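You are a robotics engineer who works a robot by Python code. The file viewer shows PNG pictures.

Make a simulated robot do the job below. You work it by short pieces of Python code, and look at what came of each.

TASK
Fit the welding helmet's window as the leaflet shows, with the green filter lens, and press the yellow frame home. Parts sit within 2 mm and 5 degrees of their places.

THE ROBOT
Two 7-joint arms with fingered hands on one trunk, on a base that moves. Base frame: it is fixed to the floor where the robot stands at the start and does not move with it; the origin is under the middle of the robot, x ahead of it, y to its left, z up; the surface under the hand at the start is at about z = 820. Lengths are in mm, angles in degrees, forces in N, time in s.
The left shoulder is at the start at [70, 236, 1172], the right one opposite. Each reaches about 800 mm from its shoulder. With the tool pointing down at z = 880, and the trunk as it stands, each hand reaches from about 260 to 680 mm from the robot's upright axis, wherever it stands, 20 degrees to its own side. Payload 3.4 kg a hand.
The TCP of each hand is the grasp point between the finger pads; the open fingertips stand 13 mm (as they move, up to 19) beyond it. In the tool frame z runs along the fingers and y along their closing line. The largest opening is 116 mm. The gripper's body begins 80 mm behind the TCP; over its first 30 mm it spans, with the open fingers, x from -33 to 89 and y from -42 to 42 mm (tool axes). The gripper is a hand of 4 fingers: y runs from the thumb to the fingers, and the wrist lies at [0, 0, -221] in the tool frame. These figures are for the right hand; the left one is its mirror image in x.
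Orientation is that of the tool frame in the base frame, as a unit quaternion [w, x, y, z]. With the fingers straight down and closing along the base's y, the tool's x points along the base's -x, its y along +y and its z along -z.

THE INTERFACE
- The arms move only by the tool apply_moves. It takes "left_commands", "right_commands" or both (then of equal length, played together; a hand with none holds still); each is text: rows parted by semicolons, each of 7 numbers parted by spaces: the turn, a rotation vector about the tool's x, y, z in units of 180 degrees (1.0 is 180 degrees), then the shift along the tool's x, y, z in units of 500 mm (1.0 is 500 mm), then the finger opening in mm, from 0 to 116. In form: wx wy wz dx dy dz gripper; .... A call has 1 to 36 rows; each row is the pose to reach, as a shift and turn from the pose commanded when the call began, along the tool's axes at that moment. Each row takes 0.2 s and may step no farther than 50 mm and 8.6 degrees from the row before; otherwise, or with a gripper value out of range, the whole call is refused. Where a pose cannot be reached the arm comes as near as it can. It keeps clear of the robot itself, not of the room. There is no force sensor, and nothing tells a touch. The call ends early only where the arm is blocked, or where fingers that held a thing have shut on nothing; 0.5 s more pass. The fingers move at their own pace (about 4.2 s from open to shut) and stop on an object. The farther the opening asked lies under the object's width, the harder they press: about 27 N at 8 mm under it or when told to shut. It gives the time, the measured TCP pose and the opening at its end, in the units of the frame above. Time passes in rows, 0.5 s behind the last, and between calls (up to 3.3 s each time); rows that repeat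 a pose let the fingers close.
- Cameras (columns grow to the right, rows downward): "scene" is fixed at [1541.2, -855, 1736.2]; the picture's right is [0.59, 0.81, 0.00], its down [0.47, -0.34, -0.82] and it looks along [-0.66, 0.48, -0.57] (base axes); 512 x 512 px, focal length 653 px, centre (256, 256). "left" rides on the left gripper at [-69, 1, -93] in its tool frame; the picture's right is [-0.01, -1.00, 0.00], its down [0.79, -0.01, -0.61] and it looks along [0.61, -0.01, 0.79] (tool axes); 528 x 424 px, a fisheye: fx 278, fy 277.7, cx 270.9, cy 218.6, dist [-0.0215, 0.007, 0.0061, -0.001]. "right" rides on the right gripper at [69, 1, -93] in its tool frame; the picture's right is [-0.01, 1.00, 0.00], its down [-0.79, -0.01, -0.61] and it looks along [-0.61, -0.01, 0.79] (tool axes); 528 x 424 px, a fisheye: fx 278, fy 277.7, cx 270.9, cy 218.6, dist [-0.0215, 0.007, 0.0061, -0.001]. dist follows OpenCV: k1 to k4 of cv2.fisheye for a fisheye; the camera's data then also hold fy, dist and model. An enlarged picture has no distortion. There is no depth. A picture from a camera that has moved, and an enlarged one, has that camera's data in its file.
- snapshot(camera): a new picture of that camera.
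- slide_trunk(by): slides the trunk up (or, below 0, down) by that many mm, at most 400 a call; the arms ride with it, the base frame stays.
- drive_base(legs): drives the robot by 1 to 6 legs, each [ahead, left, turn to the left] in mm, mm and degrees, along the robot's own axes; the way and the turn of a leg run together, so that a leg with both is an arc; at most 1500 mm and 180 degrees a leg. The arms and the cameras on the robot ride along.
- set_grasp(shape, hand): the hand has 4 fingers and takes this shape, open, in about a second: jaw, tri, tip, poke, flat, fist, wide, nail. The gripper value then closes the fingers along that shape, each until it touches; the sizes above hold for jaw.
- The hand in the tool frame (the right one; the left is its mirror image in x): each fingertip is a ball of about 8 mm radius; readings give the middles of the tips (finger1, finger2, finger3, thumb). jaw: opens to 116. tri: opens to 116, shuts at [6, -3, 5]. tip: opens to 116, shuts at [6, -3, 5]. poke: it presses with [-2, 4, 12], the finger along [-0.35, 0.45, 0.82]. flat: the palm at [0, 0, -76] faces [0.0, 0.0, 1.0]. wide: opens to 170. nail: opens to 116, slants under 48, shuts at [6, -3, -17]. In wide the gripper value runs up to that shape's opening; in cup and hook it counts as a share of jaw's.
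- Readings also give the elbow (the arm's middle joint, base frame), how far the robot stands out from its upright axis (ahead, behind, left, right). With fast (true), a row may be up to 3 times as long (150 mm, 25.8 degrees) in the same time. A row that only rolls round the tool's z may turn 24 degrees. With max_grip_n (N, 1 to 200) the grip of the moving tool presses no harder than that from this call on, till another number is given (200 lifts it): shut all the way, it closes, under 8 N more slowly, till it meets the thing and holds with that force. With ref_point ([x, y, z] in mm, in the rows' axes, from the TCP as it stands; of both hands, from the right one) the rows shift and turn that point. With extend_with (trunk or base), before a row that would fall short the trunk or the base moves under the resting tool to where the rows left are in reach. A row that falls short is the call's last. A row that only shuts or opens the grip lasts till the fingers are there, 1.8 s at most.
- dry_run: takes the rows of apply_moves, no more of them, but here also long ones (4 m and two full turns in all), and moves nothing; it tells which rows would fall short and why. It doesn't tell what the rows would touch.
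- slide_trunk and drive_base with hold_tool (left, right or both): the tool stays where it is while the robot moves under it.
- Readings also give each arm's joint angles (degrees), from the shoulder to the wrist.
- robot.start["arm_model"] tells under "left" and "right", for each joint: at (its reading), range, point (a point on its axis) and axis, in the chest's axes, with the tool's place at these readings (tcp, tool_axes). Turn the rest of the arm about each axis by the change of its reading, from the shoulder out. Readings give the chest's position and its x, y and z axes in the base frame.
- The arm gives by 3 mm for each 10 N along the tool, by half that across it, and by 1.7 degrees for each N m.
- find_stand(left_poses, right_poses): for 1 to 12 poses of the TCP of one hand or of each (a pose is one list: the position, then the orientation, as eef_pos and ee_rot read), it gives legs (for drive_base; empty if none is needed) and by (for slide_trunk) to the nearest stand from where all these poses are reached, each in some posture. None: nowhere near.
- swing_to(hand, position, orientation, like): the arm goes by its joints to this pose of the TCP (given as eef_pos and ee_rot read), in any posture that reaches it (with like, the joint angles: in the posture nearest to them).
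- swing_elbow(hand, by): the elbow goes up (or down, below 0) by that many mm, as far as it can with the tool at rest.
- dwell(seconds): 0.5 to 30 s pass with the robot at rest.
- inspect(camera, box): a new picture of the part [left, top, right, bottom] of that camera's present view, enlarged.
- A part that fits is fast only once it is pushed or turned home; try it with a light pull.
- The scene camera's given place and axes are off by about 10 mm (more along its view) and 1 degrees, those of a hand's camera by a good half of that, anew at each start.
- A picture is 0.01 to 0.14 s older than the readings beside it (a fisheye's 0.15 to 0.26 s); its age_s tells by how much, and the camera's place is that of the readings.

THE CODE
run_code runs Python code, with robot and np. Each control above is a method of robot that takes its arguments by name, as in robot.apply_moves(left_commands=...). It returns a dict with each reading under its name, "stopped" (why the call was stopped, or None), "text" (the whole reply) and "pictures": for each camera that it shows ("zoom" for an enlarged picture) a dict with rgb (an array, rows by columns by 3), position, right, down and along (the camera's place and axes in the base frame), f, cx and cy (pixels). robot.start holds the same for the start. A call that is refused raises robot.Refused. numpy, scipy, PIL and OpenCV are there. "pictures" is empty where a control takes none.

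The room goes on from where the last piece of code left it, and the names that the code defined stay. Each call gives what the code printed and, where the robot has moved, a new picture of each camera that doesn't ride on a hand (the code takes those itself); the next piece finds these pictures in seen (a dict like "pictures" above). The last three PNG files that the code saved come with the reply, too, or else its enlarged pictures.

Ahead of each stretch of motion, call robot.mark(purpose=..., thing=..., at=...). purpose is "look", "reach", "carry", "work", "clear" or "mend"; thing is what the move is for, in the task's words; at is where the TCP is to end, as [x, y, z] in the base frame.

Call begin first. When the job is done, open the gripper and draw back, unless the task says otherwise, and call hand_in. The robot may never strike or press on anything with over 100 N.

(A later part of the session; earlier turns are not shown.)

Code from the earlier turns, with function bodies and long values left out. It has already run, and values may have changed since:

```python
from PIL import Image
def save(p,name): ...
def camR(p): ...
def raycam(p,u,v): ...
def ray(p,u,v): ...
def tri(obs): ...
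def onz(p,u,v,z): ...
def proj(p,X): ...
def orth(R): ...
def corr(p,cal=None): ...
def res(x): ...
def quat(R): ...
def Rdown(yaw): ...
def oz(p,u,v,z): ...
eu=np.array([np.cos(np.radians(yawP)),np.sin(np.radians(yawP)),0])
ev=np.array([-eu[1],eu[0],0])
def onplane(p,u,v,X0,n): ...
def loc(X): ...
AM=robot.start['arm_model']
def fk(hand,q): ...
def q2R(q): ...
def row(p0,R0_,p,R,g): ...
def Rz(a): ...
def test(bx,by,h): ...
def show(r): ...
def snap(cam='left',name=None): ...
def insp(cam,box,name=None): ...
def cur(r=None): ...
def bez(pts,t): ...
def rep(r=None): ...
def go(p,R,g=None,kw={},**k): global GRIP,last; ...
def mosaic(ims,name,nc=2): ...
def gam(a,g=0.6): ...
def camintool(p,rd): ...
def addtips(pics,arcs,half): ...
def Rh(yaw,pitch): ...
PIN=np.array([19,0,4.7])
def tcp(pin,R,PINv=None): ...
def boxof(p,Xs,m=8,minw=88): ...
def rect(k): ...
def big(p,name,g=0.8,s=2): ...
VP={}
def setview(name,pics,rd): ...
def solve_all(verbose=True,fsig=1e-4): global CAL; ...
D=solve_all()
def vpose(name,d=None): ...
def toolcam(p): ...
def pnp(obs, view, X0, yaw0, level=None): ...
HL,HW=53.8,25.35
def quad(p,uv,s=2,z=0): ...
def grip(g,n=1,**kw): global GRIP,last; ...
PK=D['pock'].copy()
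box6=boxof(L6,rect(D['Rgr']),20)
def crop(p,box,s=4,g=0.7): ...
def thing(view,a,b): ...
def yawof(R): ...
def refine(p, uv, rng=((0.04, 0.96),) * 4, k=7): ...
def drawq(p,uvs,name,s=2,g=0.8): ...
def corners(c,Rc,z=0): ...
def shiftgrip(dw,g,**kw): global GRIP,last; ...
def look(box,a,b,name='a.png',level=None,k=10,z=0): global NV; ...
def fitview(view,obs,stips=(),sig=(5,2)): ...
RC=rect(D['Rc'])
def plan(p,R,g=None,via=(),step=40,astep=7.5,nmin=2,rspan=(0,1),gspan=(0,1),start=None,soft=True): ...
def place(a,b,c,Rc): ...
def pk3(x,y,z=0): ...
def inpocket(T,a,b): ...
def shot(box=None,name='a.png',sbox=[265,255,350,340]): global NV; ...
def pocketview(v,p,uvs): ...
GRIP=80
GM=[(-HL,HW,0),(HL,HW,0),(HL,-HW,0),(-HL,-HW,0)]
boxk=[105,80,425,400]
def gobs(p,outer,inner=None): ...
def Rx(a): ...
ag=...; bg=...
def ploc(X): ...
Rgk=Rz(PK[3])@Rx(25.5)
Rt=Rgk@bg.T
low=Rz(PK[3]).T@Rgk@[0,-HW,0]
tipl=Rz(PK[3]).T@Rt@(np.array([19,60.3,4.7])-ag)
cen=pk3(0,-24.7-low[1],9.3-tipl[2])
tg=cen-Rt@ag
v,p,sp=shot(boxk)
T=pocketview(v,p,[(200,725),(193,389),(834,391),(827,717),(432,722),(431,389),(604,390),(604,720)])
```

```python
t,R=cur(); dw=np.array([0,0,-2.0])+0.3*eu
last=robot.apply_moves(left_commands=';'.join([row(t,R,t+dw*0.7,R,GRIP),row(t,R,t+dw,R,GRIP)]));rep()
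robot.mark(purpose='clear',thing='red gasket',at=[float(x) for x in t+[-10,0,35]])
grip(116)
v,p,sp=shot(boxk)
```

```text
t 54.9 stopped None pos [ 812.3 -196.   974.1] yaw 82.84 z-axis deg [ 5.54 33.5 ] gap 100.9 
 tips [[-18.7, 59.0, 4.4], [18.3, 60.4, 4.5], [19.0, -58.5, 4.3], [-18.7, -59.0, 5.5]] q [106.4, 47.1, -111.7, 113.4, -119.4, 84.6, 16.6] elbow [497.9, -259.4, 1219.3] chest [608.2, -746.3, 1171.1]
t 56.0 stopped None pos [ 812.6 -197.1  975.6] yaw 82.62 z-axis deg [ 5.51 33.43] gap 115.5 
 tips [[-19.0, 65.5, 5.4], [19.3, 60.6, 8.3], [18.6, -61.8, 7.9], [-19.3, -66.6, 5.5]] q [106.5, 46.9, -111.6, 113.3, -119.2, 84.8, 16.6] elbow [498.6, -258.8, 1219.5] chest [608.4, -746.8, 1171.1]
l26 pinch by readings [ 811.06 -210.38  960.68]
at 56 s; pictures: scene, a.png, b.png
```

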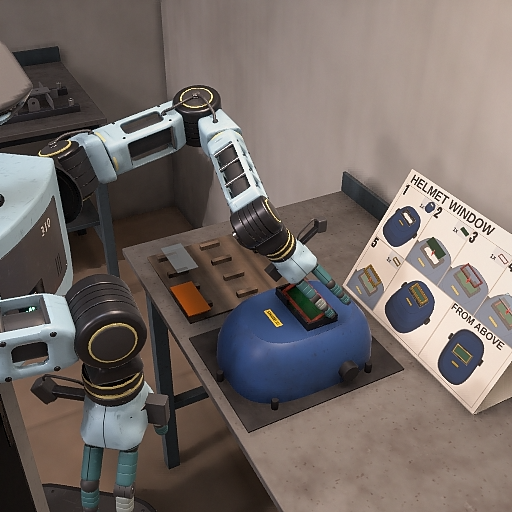

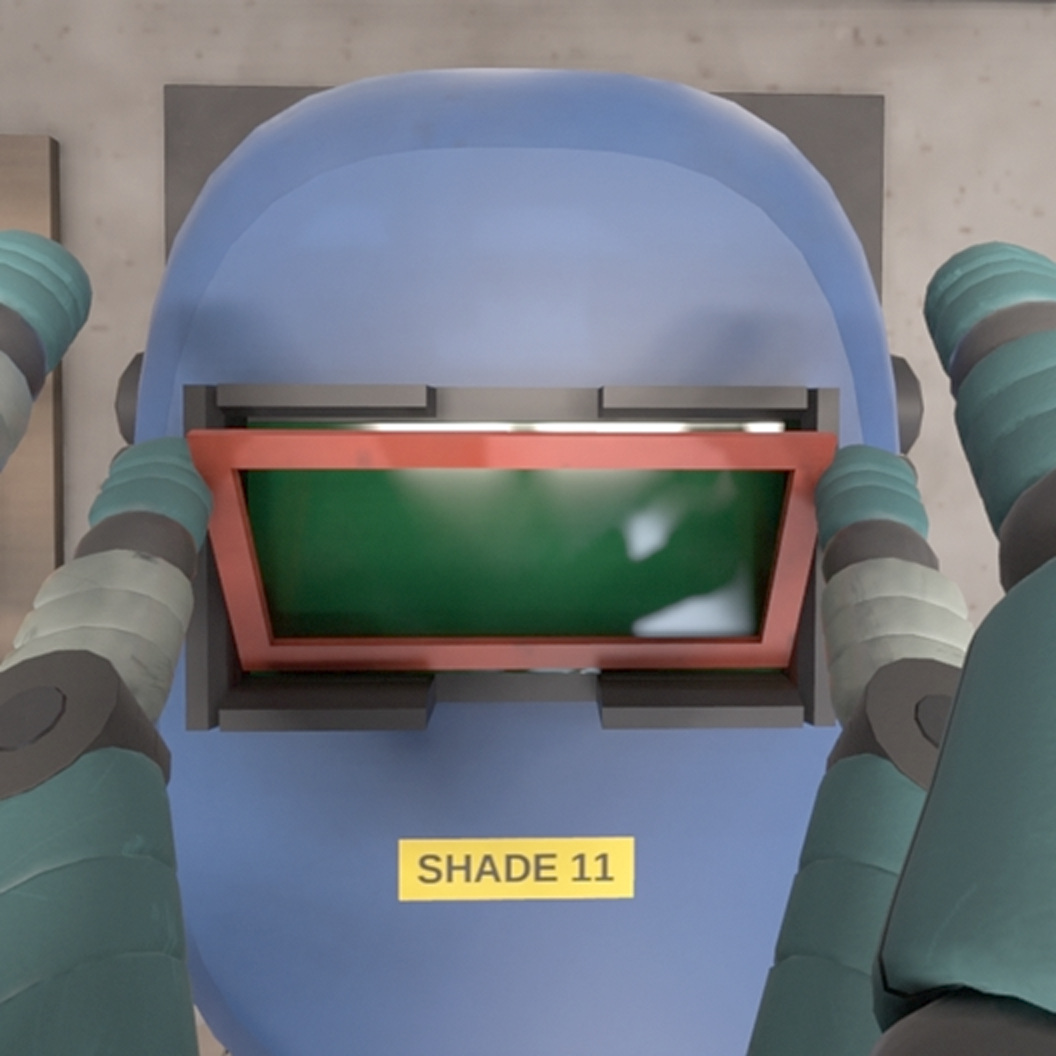

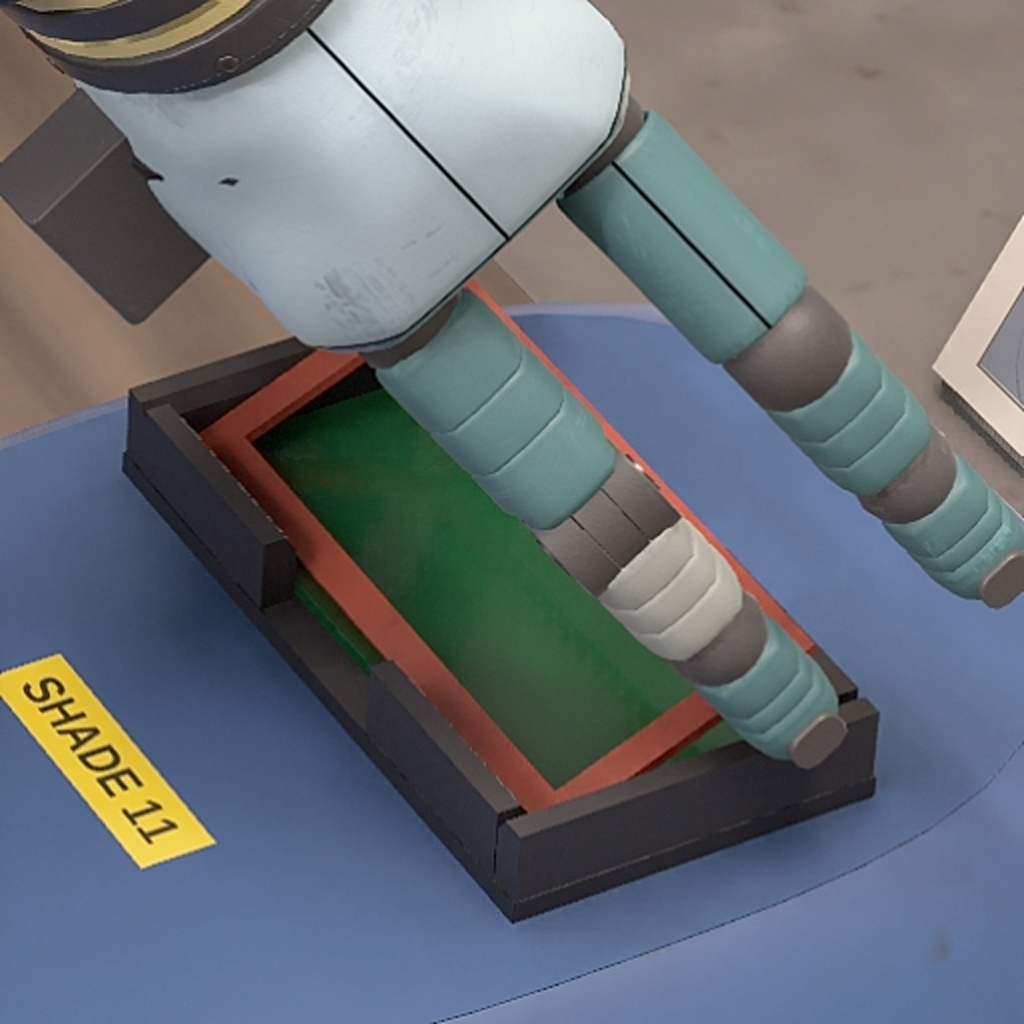

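```python
T=pocketview(v,p,[(187,731),(183,385),(839,388),(836,725),(426,728),(426,386),(603,388),(604,727)])
ag2,bg2=pnp(gobs(p,[(187,433),(838,435),(788,667),(242,669)],[(232,469),(795,470),(760,642),(271,643)]),v,pk3(0,0,5),-7.5)
print('corners',[ploc(T[0]+T[1]@(ag2+bg2@m)) for m in GM]);print('tips',[ploc(T[0]+T[1]@[19,s,8.1]) for s in (60.6,-61.8)])
t,R=cur(); dw=np.array([0,0,2.6])-1.7*ev
last=robot.apply_moves(left_commands=';'.join([row(t,R,t+dw*f,R,116) for f in (0.45,0.85,1)]));rep()
v,p,sp=shot(boxk)
```

```text
l26 pinch [ 811.8  -210.29  961.47] offset [ 0.74  0.09  0.8  -0.08 -0.04 -0.03] +- [0.15 0.14 0.25 0.25 0.22 0.11] rms 0.60
pose [ 809.88 -222.42  953.28   23.84    0.27   -7.69] +- [0.14 0.08 0.17 0.28 0.34 0.09] rms 1.14 pinch in thing [-0.48 14.05  1.88]
corners [array([-53.12,  23.4 ,  13.46]), array([54.48, 23.03, 13.06]), array([ 54.24, -23.37,  -7.37]), array([-53.36, -23.  ,  -6.97])]
tips [array([-60.37,  14.71,   6.67]), array([62.01, 13.53,  8.71])]
t 57.2 stopped None pos [ 810.8 -198.4  978.9] yaw 82.75 z-axis deg [ 5.55 33.35] gap 115.7 
 tips [[-19.0, 65.5, 5.4], [19.4, 65.8, 5.0], [20.2, -64.5, 4.7], [-19.3, -66.6, 5.5]] q [106.7, 47.2, -111.4, 113.8, -119.1, 85.0, 16.6] elbow [496.5, -259.0, 1220.9] chest [608.2, -746.3, 1171.1]
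l27 pinch by readings [ 809.7  -210.91  963.18]
at 57 s; pictures: scene, a.png, b.png
```

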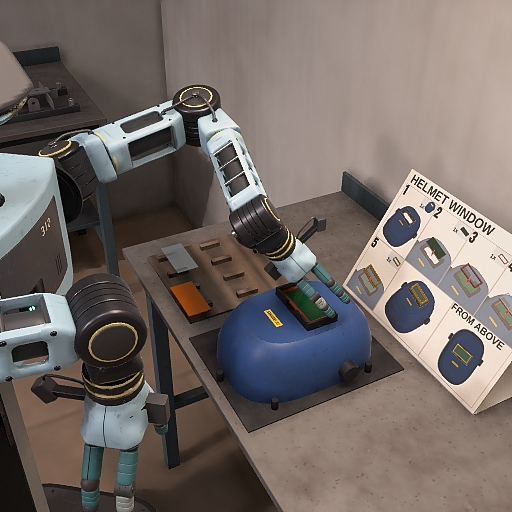

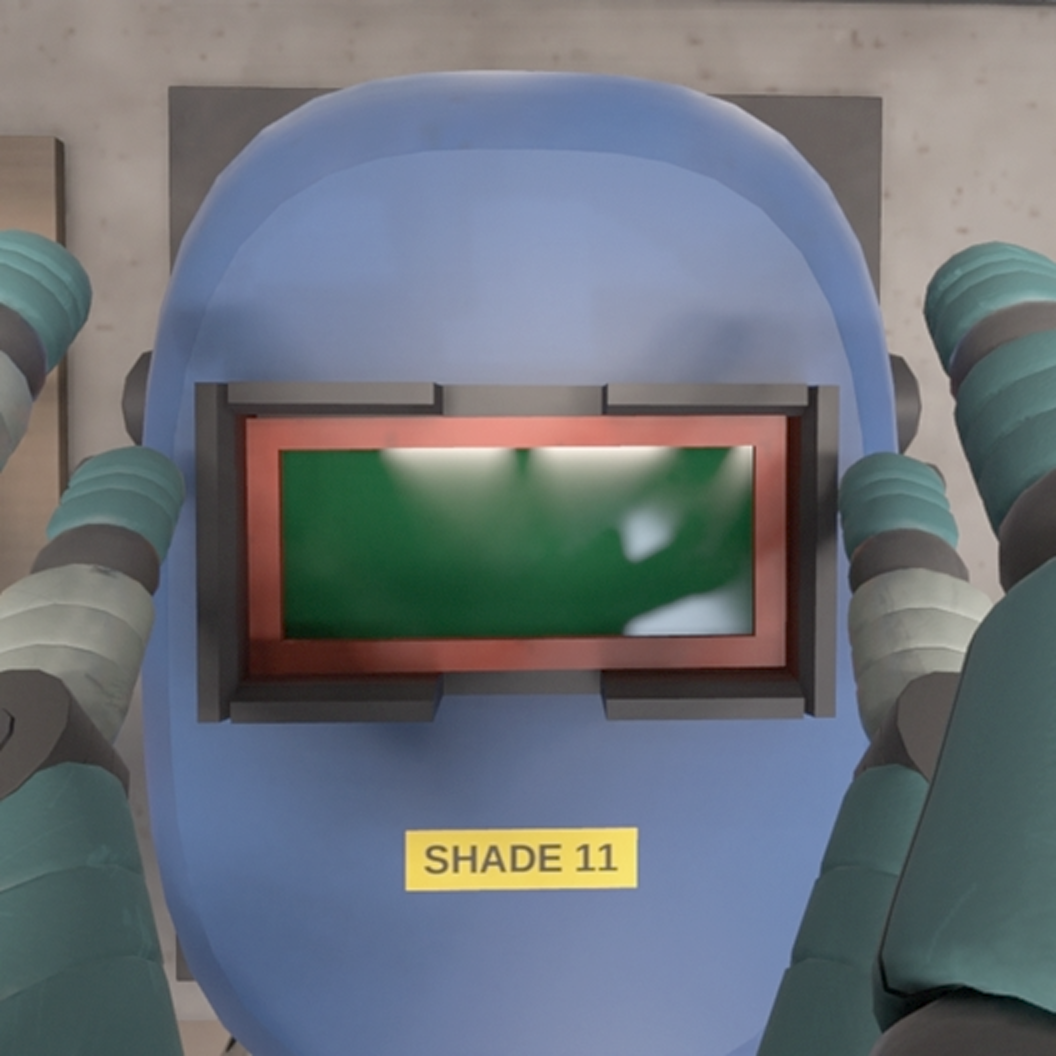

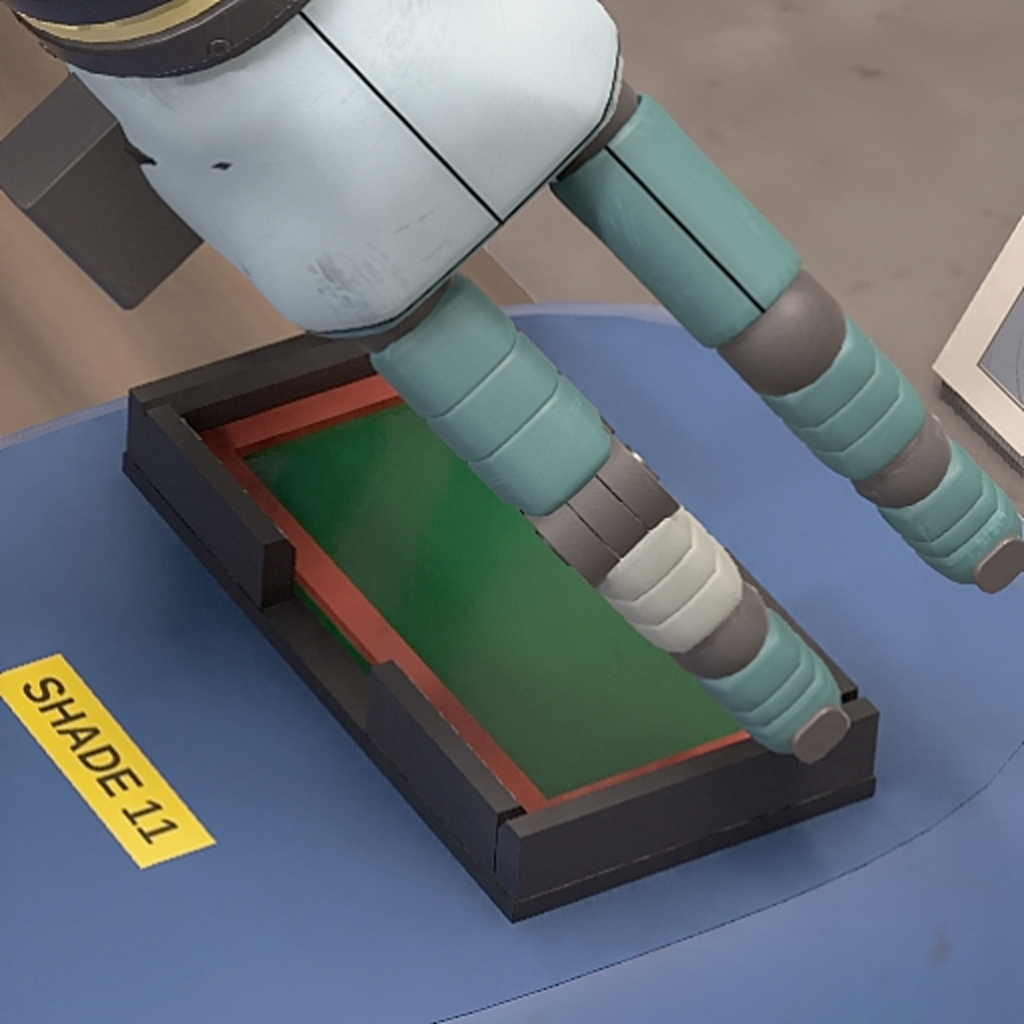

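```python
T=pocketview(v,p,[(198,723),(195,382),(839,385),(836,716),(433,721),(433,383),(608,384),(608,718)])
ag2,bg2=pnp(gobs(p,[(246,418),(786,416),(785,666),None],[(280,450),(756,446),(755,635),(283,639)]),v,pk3(0,0,-7),-7.5);inpocket(T,ag2,bg2)
KC=D['Rc'];Rc_=Rh(180+KC[3],25)
tg=tcp(KC[:3]+[0,0,13],Rc_)
robot.mark(purpose='reach',thing='clear cover lens',at=[float(x) for x in tg-[0,0,14]])
t=VP[v][0]
r=go(tg,Rc_,59,start=VP[v],via=[t+[-5,0,75],[560,-260,1040],tg+[0,0,110]],step=40,rspan=(0.06,0.92),gspan=(0.15,1))
last=robot.dwell(seconds=0.5)
v,p,sp=shot(box6,sbox=[265,255,350,340])
print([2*proj(corr(p),X) for X in RC])
```

```text
l27 pinch [ 810.63 -210.83  963.54] offset [ 0.93  0.08  0.36 -0.01 -0.05 -0.03] +- [0.16 0.15 0.26 0.25 0.22 0.11] rms 0.45
pose [ 808.5  -221.93  943.      1.13   -1.27   -7.03] +- [0.21 0.11 0.22 0.59 0.61 0.12] rms 0.74 pinch in thing [ 0.3  11.48 19.96]
in pocket frame: centre [-0.68  0.35 -7.68] rot [ 1.12 -1.32  0.46]
19 rows
t 60.0 stopped None pos [ 531.9 -254.   992.5] yaw 141.54 z-axis deg [-19.65  19.25] gap 58.5 
 tips [[-18.1, 37.3, 4.6], [18.5, 37.0, 5.2], [18.8, -37.2, 4.8], [-19.1, -37.2, 5.9]] q [111.9, 93.0, -108.0, 143.9, -106.9, 115.1, 51.8] elbow [302.7, -332.5, 1169.2] chest [606.4, -746.6, 1173.4]
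l28 pinch by readings [ 543.39 -263.59  978.69]
[array([  1.21, -31.63]), array([ 162.04, -139.01]), array([394.85, 225.63]), array([243.11, 322.61])]
at 61 s; pictures: scene, a.png, b.png
```

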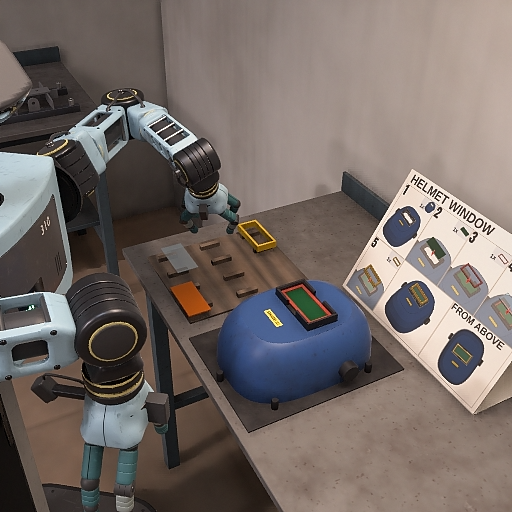

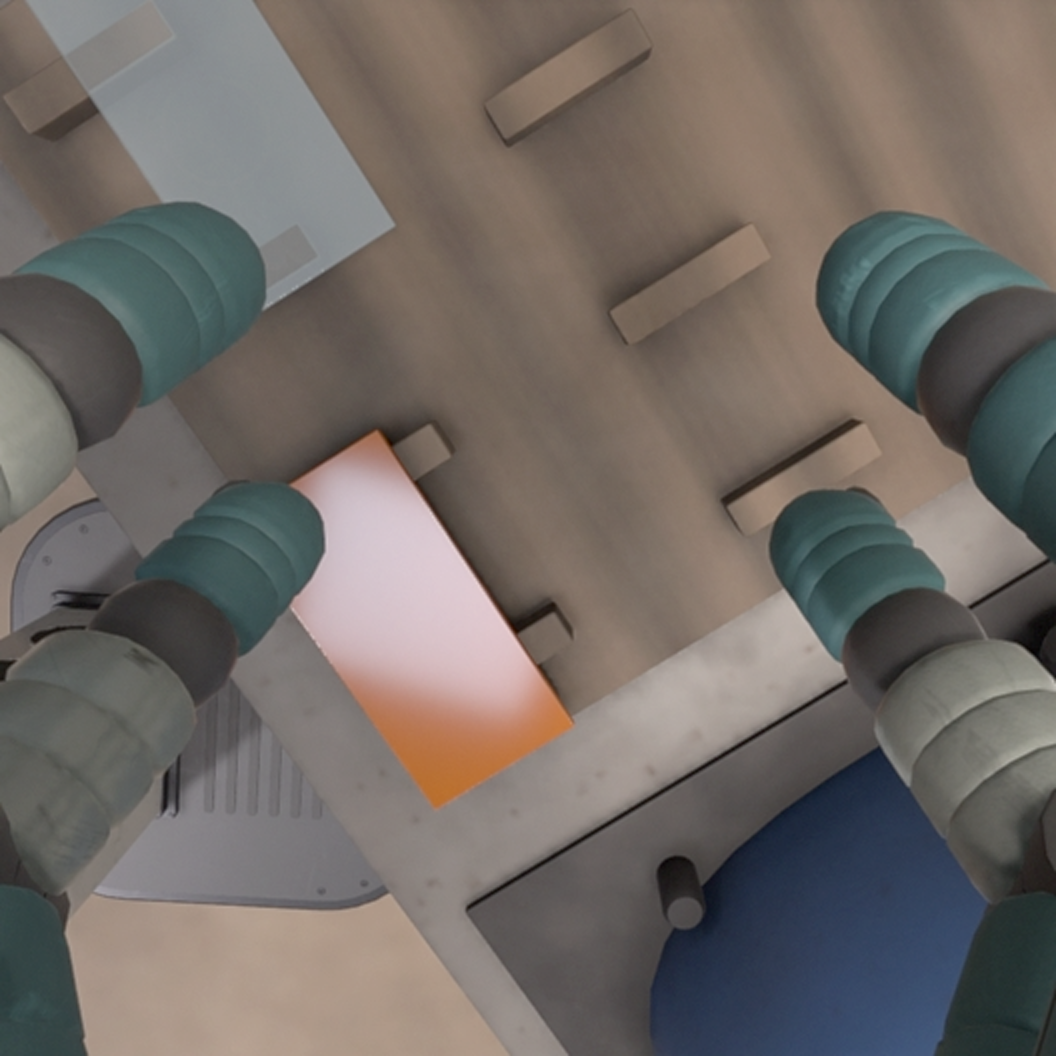

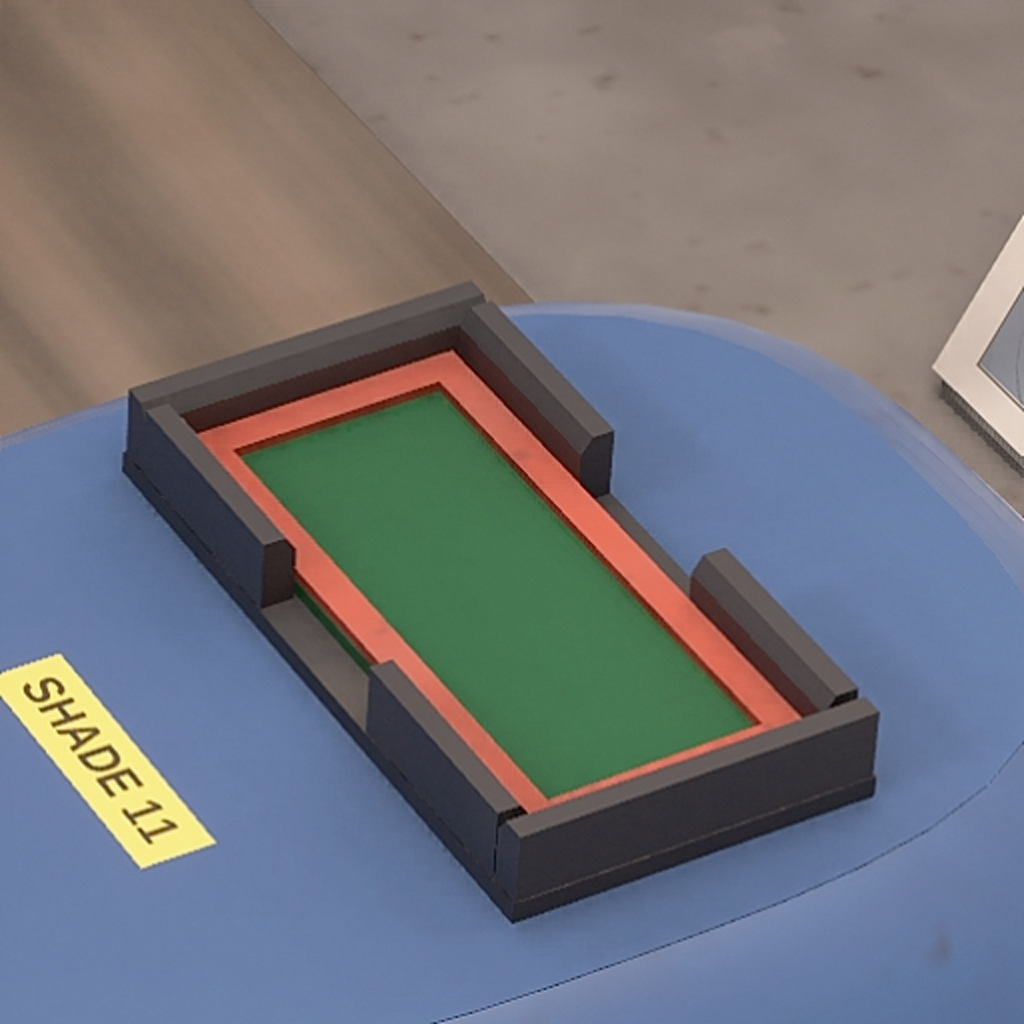

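```python
print(r['text'][:600])
t=VP[v][0]
for via in ([tg+[20,0,60]],[[480,-245,920],tg+[5,10,30]]):
    rows,out=plan(tg,Rc_,59,start=VP[v],via=via,step=40)
    print(robot.dry_run(left_commands=rows)['text'])
sh=np.array(last['chest position'])+np.array(last['chest axes']).T@np.array(AM['left']['point'][1]);print(sh)
def wd(t,R,dz=0): return np.linalg.norm(t+R@[0,0,-221]-sh-[0,0,dz])
print(wd(*VP[v]),[round(wd(o[0],o[1])) for o in out],wd(tg-[0,0,14],Rc_))
```

```text
t: 60.0
left_eef_pos: [531.9, -254.0, 992.5]
left_ee_rot: [-0.104, 0.913, -0.325, -0.225]
left_finger_gap: 58.5
left_shape: tip
left_fingertips: [[-18.1, 37.3, 4.6], [18.5, 37.0, 5.2], [18.8, -37.2, 4.8], [-19.1, -37.2, 5.9]]
left_joint angles: [111.9, 93.0, -108.0, 143.9, -106.9, 115.1, 51.8]
left_elbow: [302.7, -332.5, 1169.2]
left hand out of reach, approached as far as the arm can: row 11 (row 11: joint 4, 6 at its end (1 is at the shoulder); short by 12.0 mm and 2.0 degrees)
right_eef_pos: [1076.4, -700.5, 1106.7]
right_ee_rot: [-0.001, -0.385, 0.923, 0.001]
right_finger_gap: 115.8
right_
left hand would fall short: row 2, 3, 4 (row 2: joint 4, 6 at its end (1 is at the shoulder); short by 20.0 mm and 3.0 degrees; another posture of the arm reaches the last pose; with extend_with the robot looks for a place from which the rows are in reach)
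left fingertips at the last pose, as now bent (base frame): [[375.0, -312.0, 870.0], [409.0, -316.0, 854.0], [419.0, -243.0, 854.0], [384.0, -239.0, 870.0]]
every row is in reach
left fingertips at the last pose, as now bent (base frame): [[375.0, -312.0, 870.0], [409.0, -316.0, 854.0], [419.0, -243.0, 854.0], [384.0, -239.0, 870.0]]
[ 484.47 -531.9  1173.16]
237.79480866775427 [239, 240, 243, 247, 253, 258, 262, 265, 266] 271.8438648715951
at 61 s; pictures: scene
```

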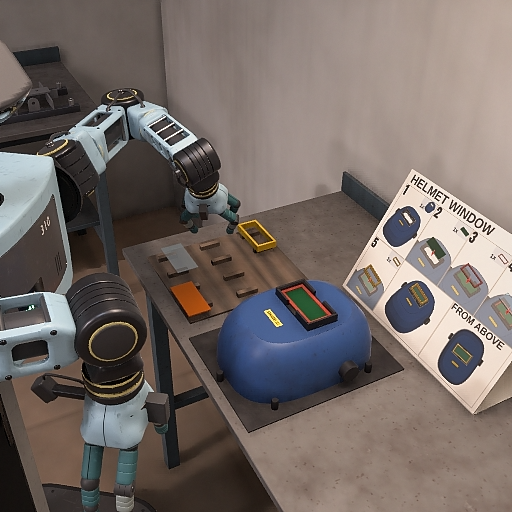

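```python
def check(r):
    for l in r['text'].split('\n'):
        if 'reach' in l or 'block' in l or 'stop' in l or 'short' in l: print('!!',l)
last=robot.apply_moves(left_commands=rows);rep();check(last)
v,p,sp=shot(box6,sbox=[135,200,220,285])
print([2*proj(corr(p),X) for X in RC])
```

```text
t 63.2 stopped None pos [ 399.4 -276.1  865.5] yaw 172.68 z-axis deg [-23.89   3.45] gap 58.5 
 tips [[-18.1, 37.3, 4.6], [18.5, 37.0, 5.2], [18.8, -37.2, 4.8], [-19.1, -37.2, 5.9]] q [95.5, 118.4, -118.7, 137.6, -122.5, 97.7, 60.2] elbow [232.8, -427.2, 1147.2] chest [604.7, -747.7, 1172.7]
l29 pinch by readings [ 414.58 -278.02  853.22]
[array([352.77, 128.12]), array([733.56, 133.51]), array([703.14, 841.8 ]), array([386.73, 840.51])]
at 63 s; pictures: scene, a.png, b.png
```

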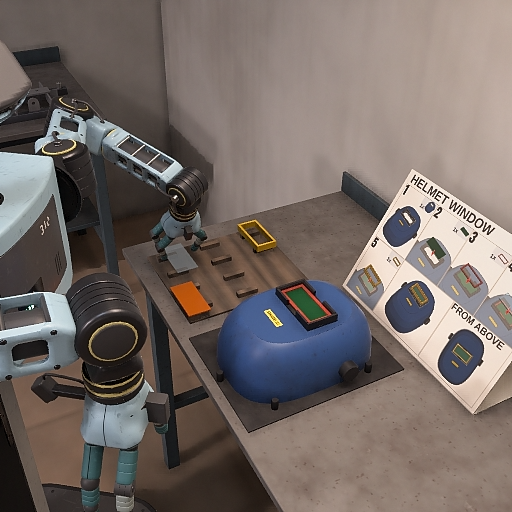

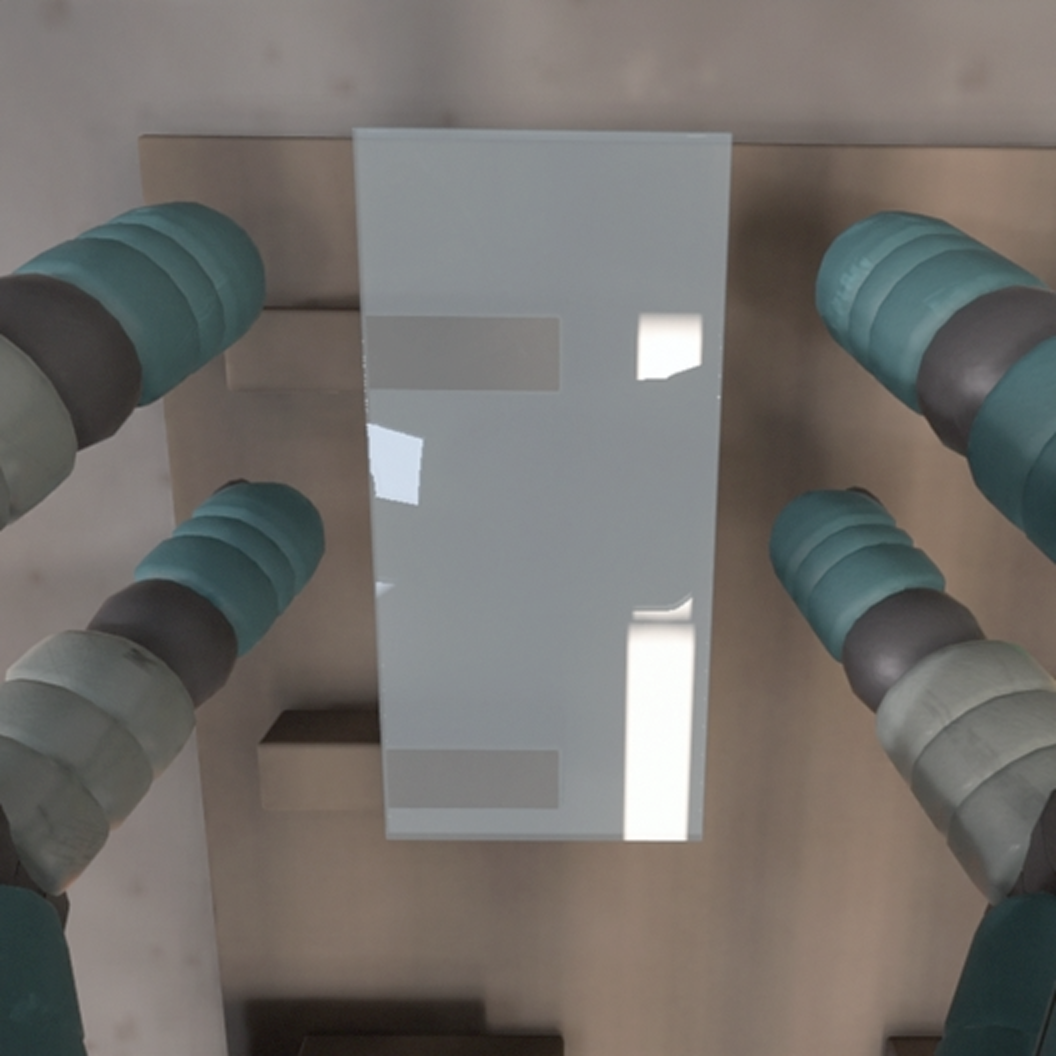

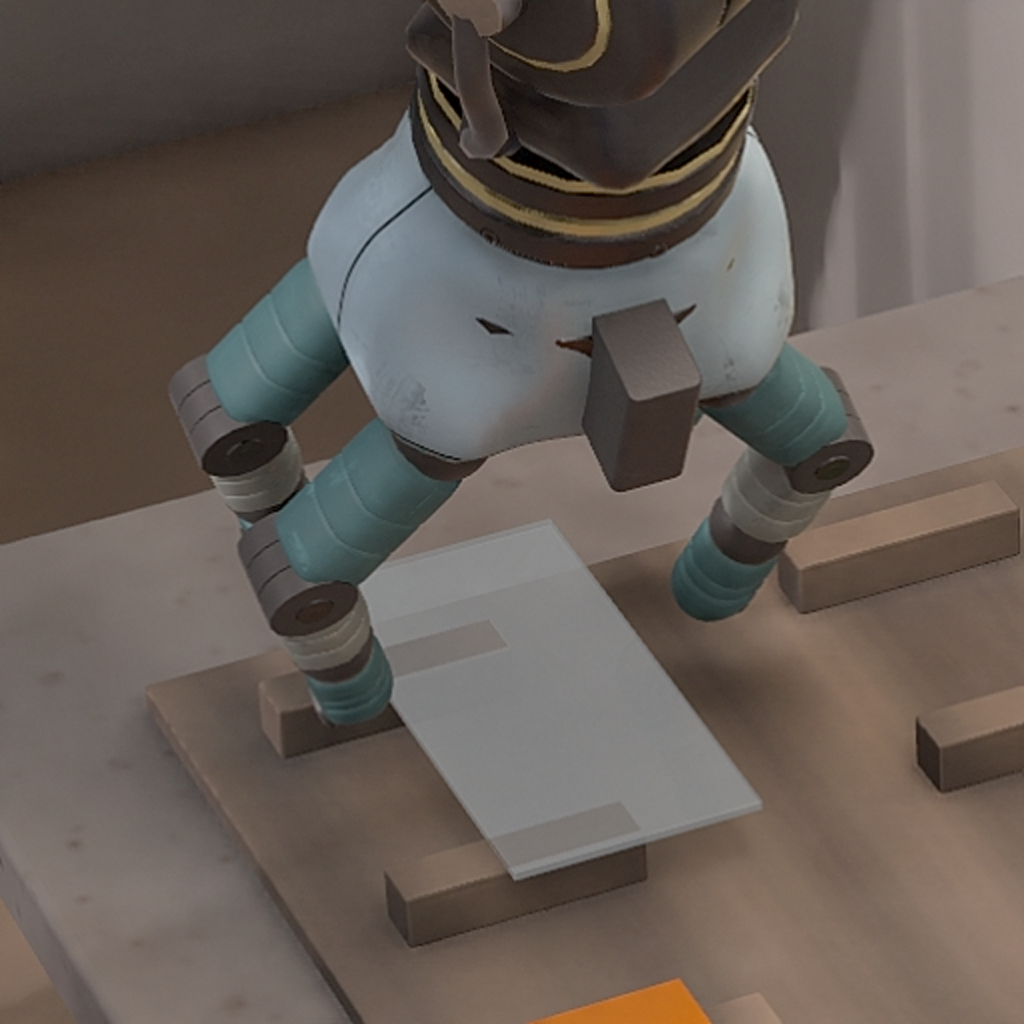

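```python
uv=refine(p,np.array([(353,127),(732,133),(702,841),(386,839)])/2,k=2.5)
a,b=pnp(quad(p,uv,1),v,KC[:3],-7.4,level=0.2)
c,Rc=thing(v,a,b);Rc_=Rh(180+yawof(Rc),25)
tg=tcp(c+[0,0,0.0]-0.8*ev-0.8*eu,Rc_)
r=go(tg,Rc_,start=VP[v],step=7,nmin=5);check(r)
last=robot.dwell(seconds=0.5)
v,p,a,b=look(box6,Rc_.T@(c-tg),Rc_.T@Rc,level=0.2,k=10)
print(VP[v][0]+VP[v][1]@PIN)
sp=insp('scene',[135,200,220,285]);Image.fromarray(crop(sp,(120,230,420,480))).save('b.png')
```

```text
pose [ 414.19 -279.3   838.95   -0.01    0.     -7.45] +- [0.1  0.09 0.2  0.18 0.18 0.09] rms 0.04 pinch in thing [ 0.22  1.31 14.27]
5 rows
t 64.6 stopped None pos [ 399.1 -278.9  852.9] yaw 172.27 z-axis deg [-24.14   2.84] gap 58.5 
 tips [[-18.1, 37.3, 4.6], [18.5, 37.0, 5.2], [18.8, -37.2, 4.8], [-19.1, -37.2, 5.9]] q [94.4, 117.0, -120.9, 136.6, -123.6, 95.5, 61.7] elbow [237.2, -422.8, 1147.5] chest [604.8, -747.7, 1172.7]
pose [ 413.53 -278.7   839.56   -0.02   -0.01   -7.51] +- [0.09 0.08 0.17 0.18 0.16 0.08] rms 0.09 pinch in thing [ 0.54 -2.29  0.26]
[ 413.77 -281.05  839.82]
at 65 s; pictures: scene, a.png, b.png
```

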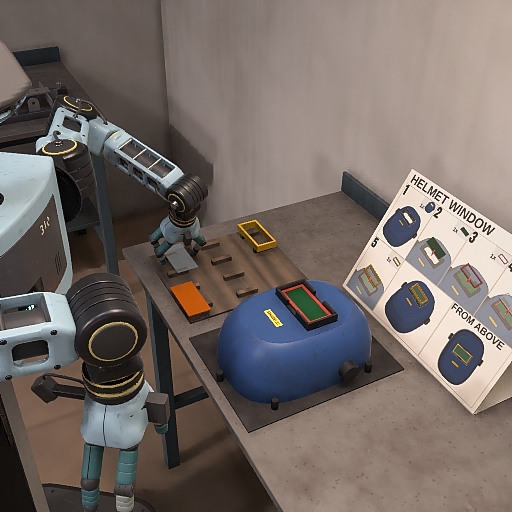

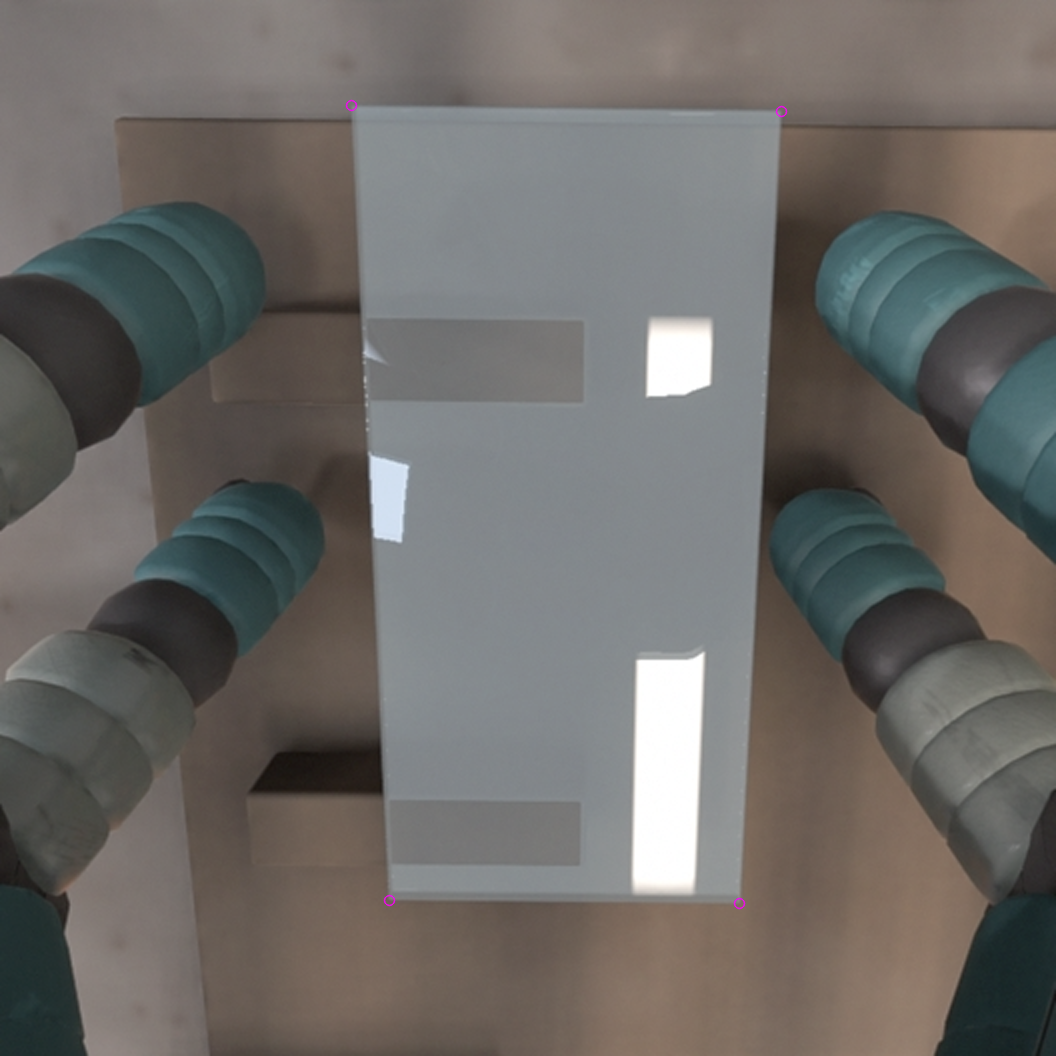

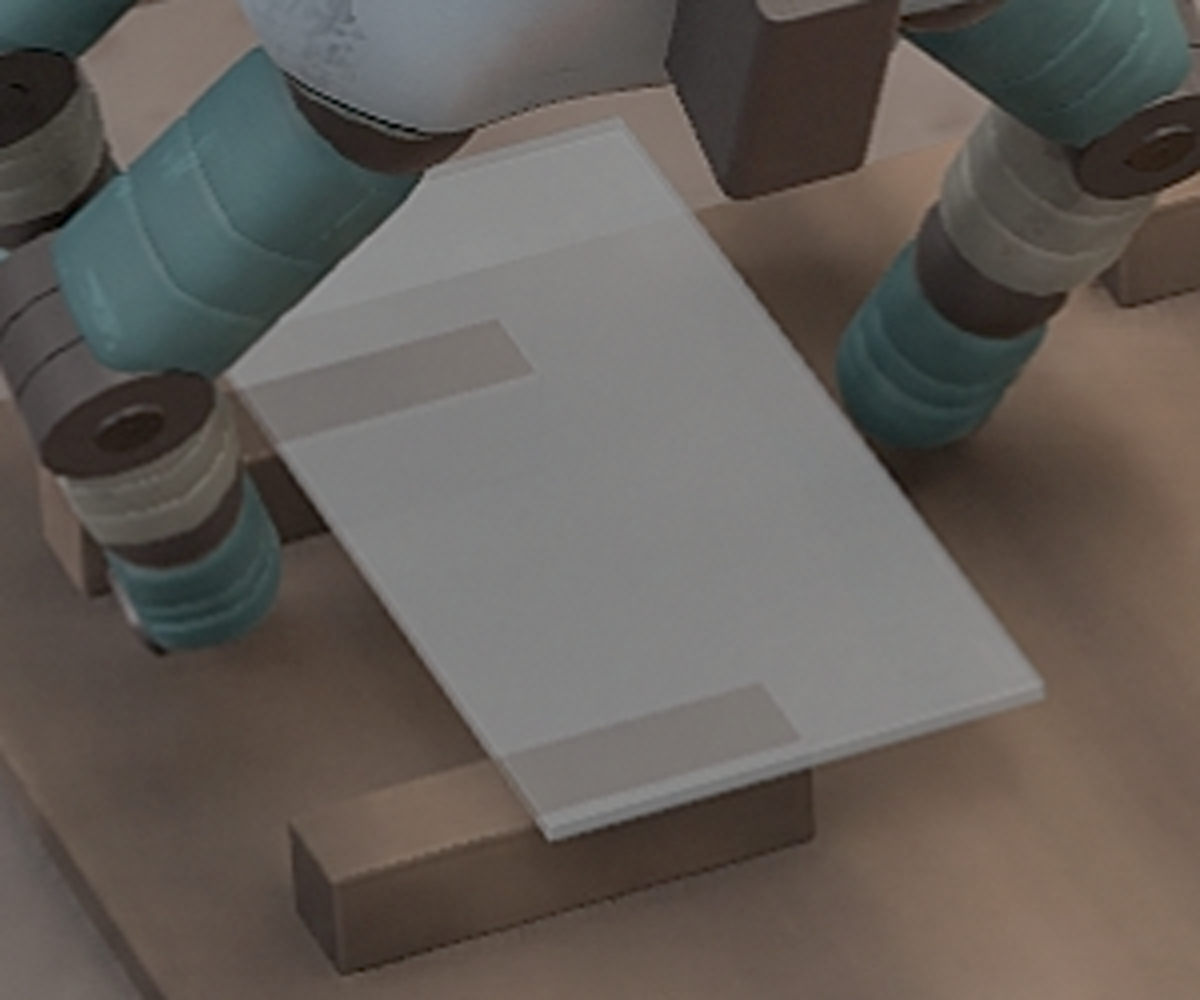

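```python
shiftgrip(-0.8*eu+1.3*ev+[0,0,-1.2],55,max_grip_n=6)
v,p,a,b=look(box6,a+b@[0.8,-1.3,1.2],b,level=0.2,k=8)
h=b.T@(PIN-a)
if -1.5<h[2]<-0.4 and h[1]<0.6:
    grip(45)
    v,p,a,b=look(box6,a+b@[0,h[1],0],b,k=8)
sp=insp('scene',[135,200,220,285]);Image.fromarray(crop(sp,(120,230,420,480),s=2)).save('b.png')
```

```text
t 65.9 stopped None pos [ 398.5 -276.9  849.5] yaw 172.27 z-axis deg [-24.14   2.84] gap 50.8 
 tips [[-18.5, 33.4, 4.4], [18.6, 33.2, 4.8], [19.2, -32.7, 3.7], [-18.6, -33.8, 4.7]] q [94.3, 116.9, -120.9, 136.2, -123.6, 95.3, 61.5] elbow [233.4, -423.9, 1151.2] chest [604.8, -747.7, 1172.7]
pose [ 413.05 -279.78  838.36   -0.01    0.01   -7.57] +- [0.09 0.08 0.17 0.18 0.16 0.08] rms 0.07 pinch in thing [-0.14 -0.67 -0.16]
at 66 s; pictures: scene, a.png, b.png
```

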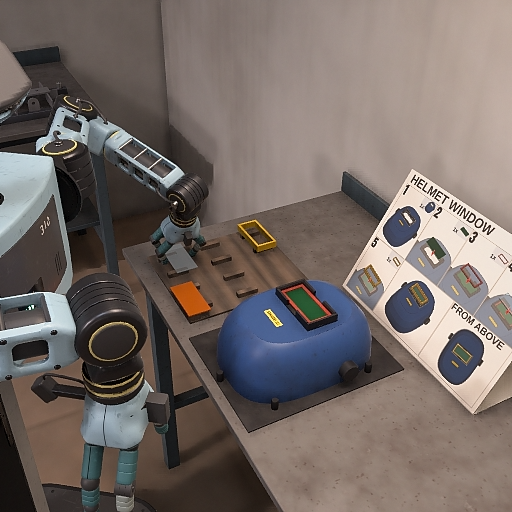

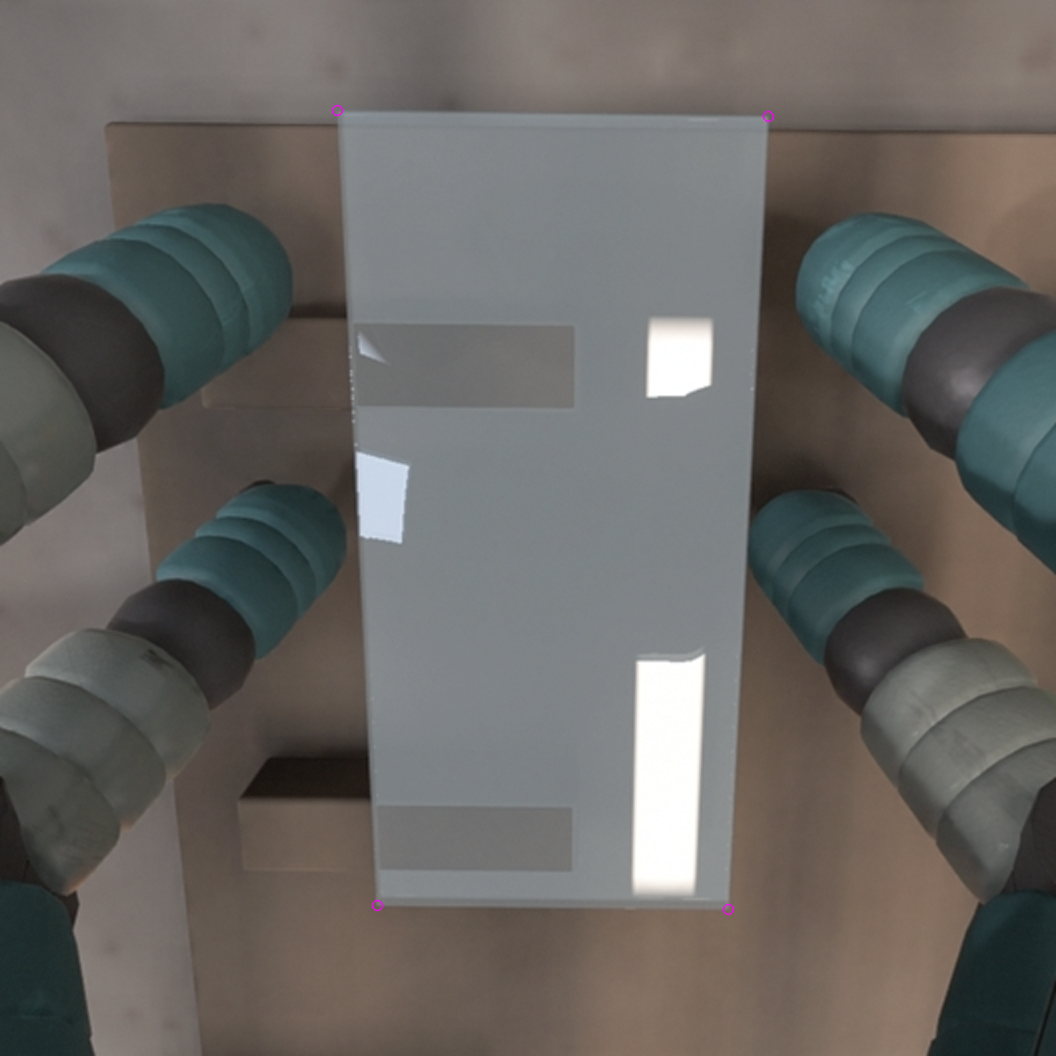

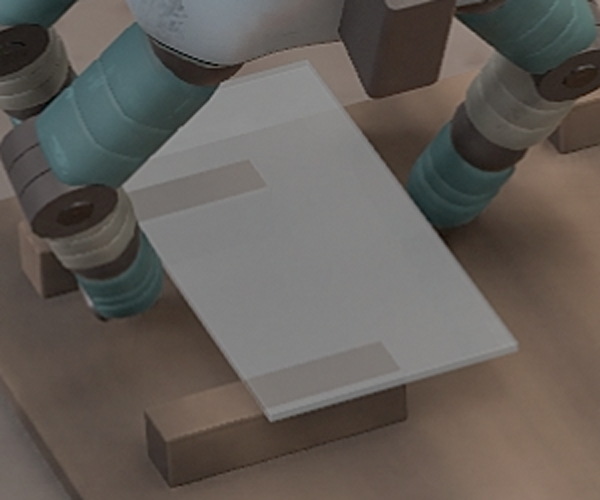

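```python
t,R=cur()
last=robot.apply_moves(left_commands=row(t,R,t+[0,0,-0.5],R,45)+';'+row(t,R,t+[0,0,-0.5],R,45));GRIP=45;rep()
v,p,a,b=look(box6,a+b@[0,-0.6,0.5],b,k=8)
print(VP[v][0]+VP[v][1]@PIN)
sp=insp('scene',[135,200,220,285]);Image.fromarray(crop(sp,(120,230,420,480),s=2)).save('b.png')
```

```text
t 67.1 stopped None pos [ 398.3 -277.2  849.2] yaw 172.27 z-axis deg [-24.14   2.84] gap 45.4 
 tips [[-18.9, 30.8, 4.2], [20.0, 32.0, 5.6], [19.3, -31.5, 4.9], [-19.0, -31.6, 4.0]] q [94.2, 116.9, -120.9, 136.2, -123.7, 95.2, 61.5] elbow [233.4, -423.0, 1147.6] chest [604.9, -747.8, 1172.7]
pose [ 413.02 -280.87  838.79   -0.49    0.01   -7.56] +- [0.12 0.09 0.19 0.37 0.28 0.08] rms 0.02 pinch in thing [-0.4   0.1  -0.84]
[ 412.64 -280.72  837.95]
at 67 s; pictures: scene, a.png, b.png
```

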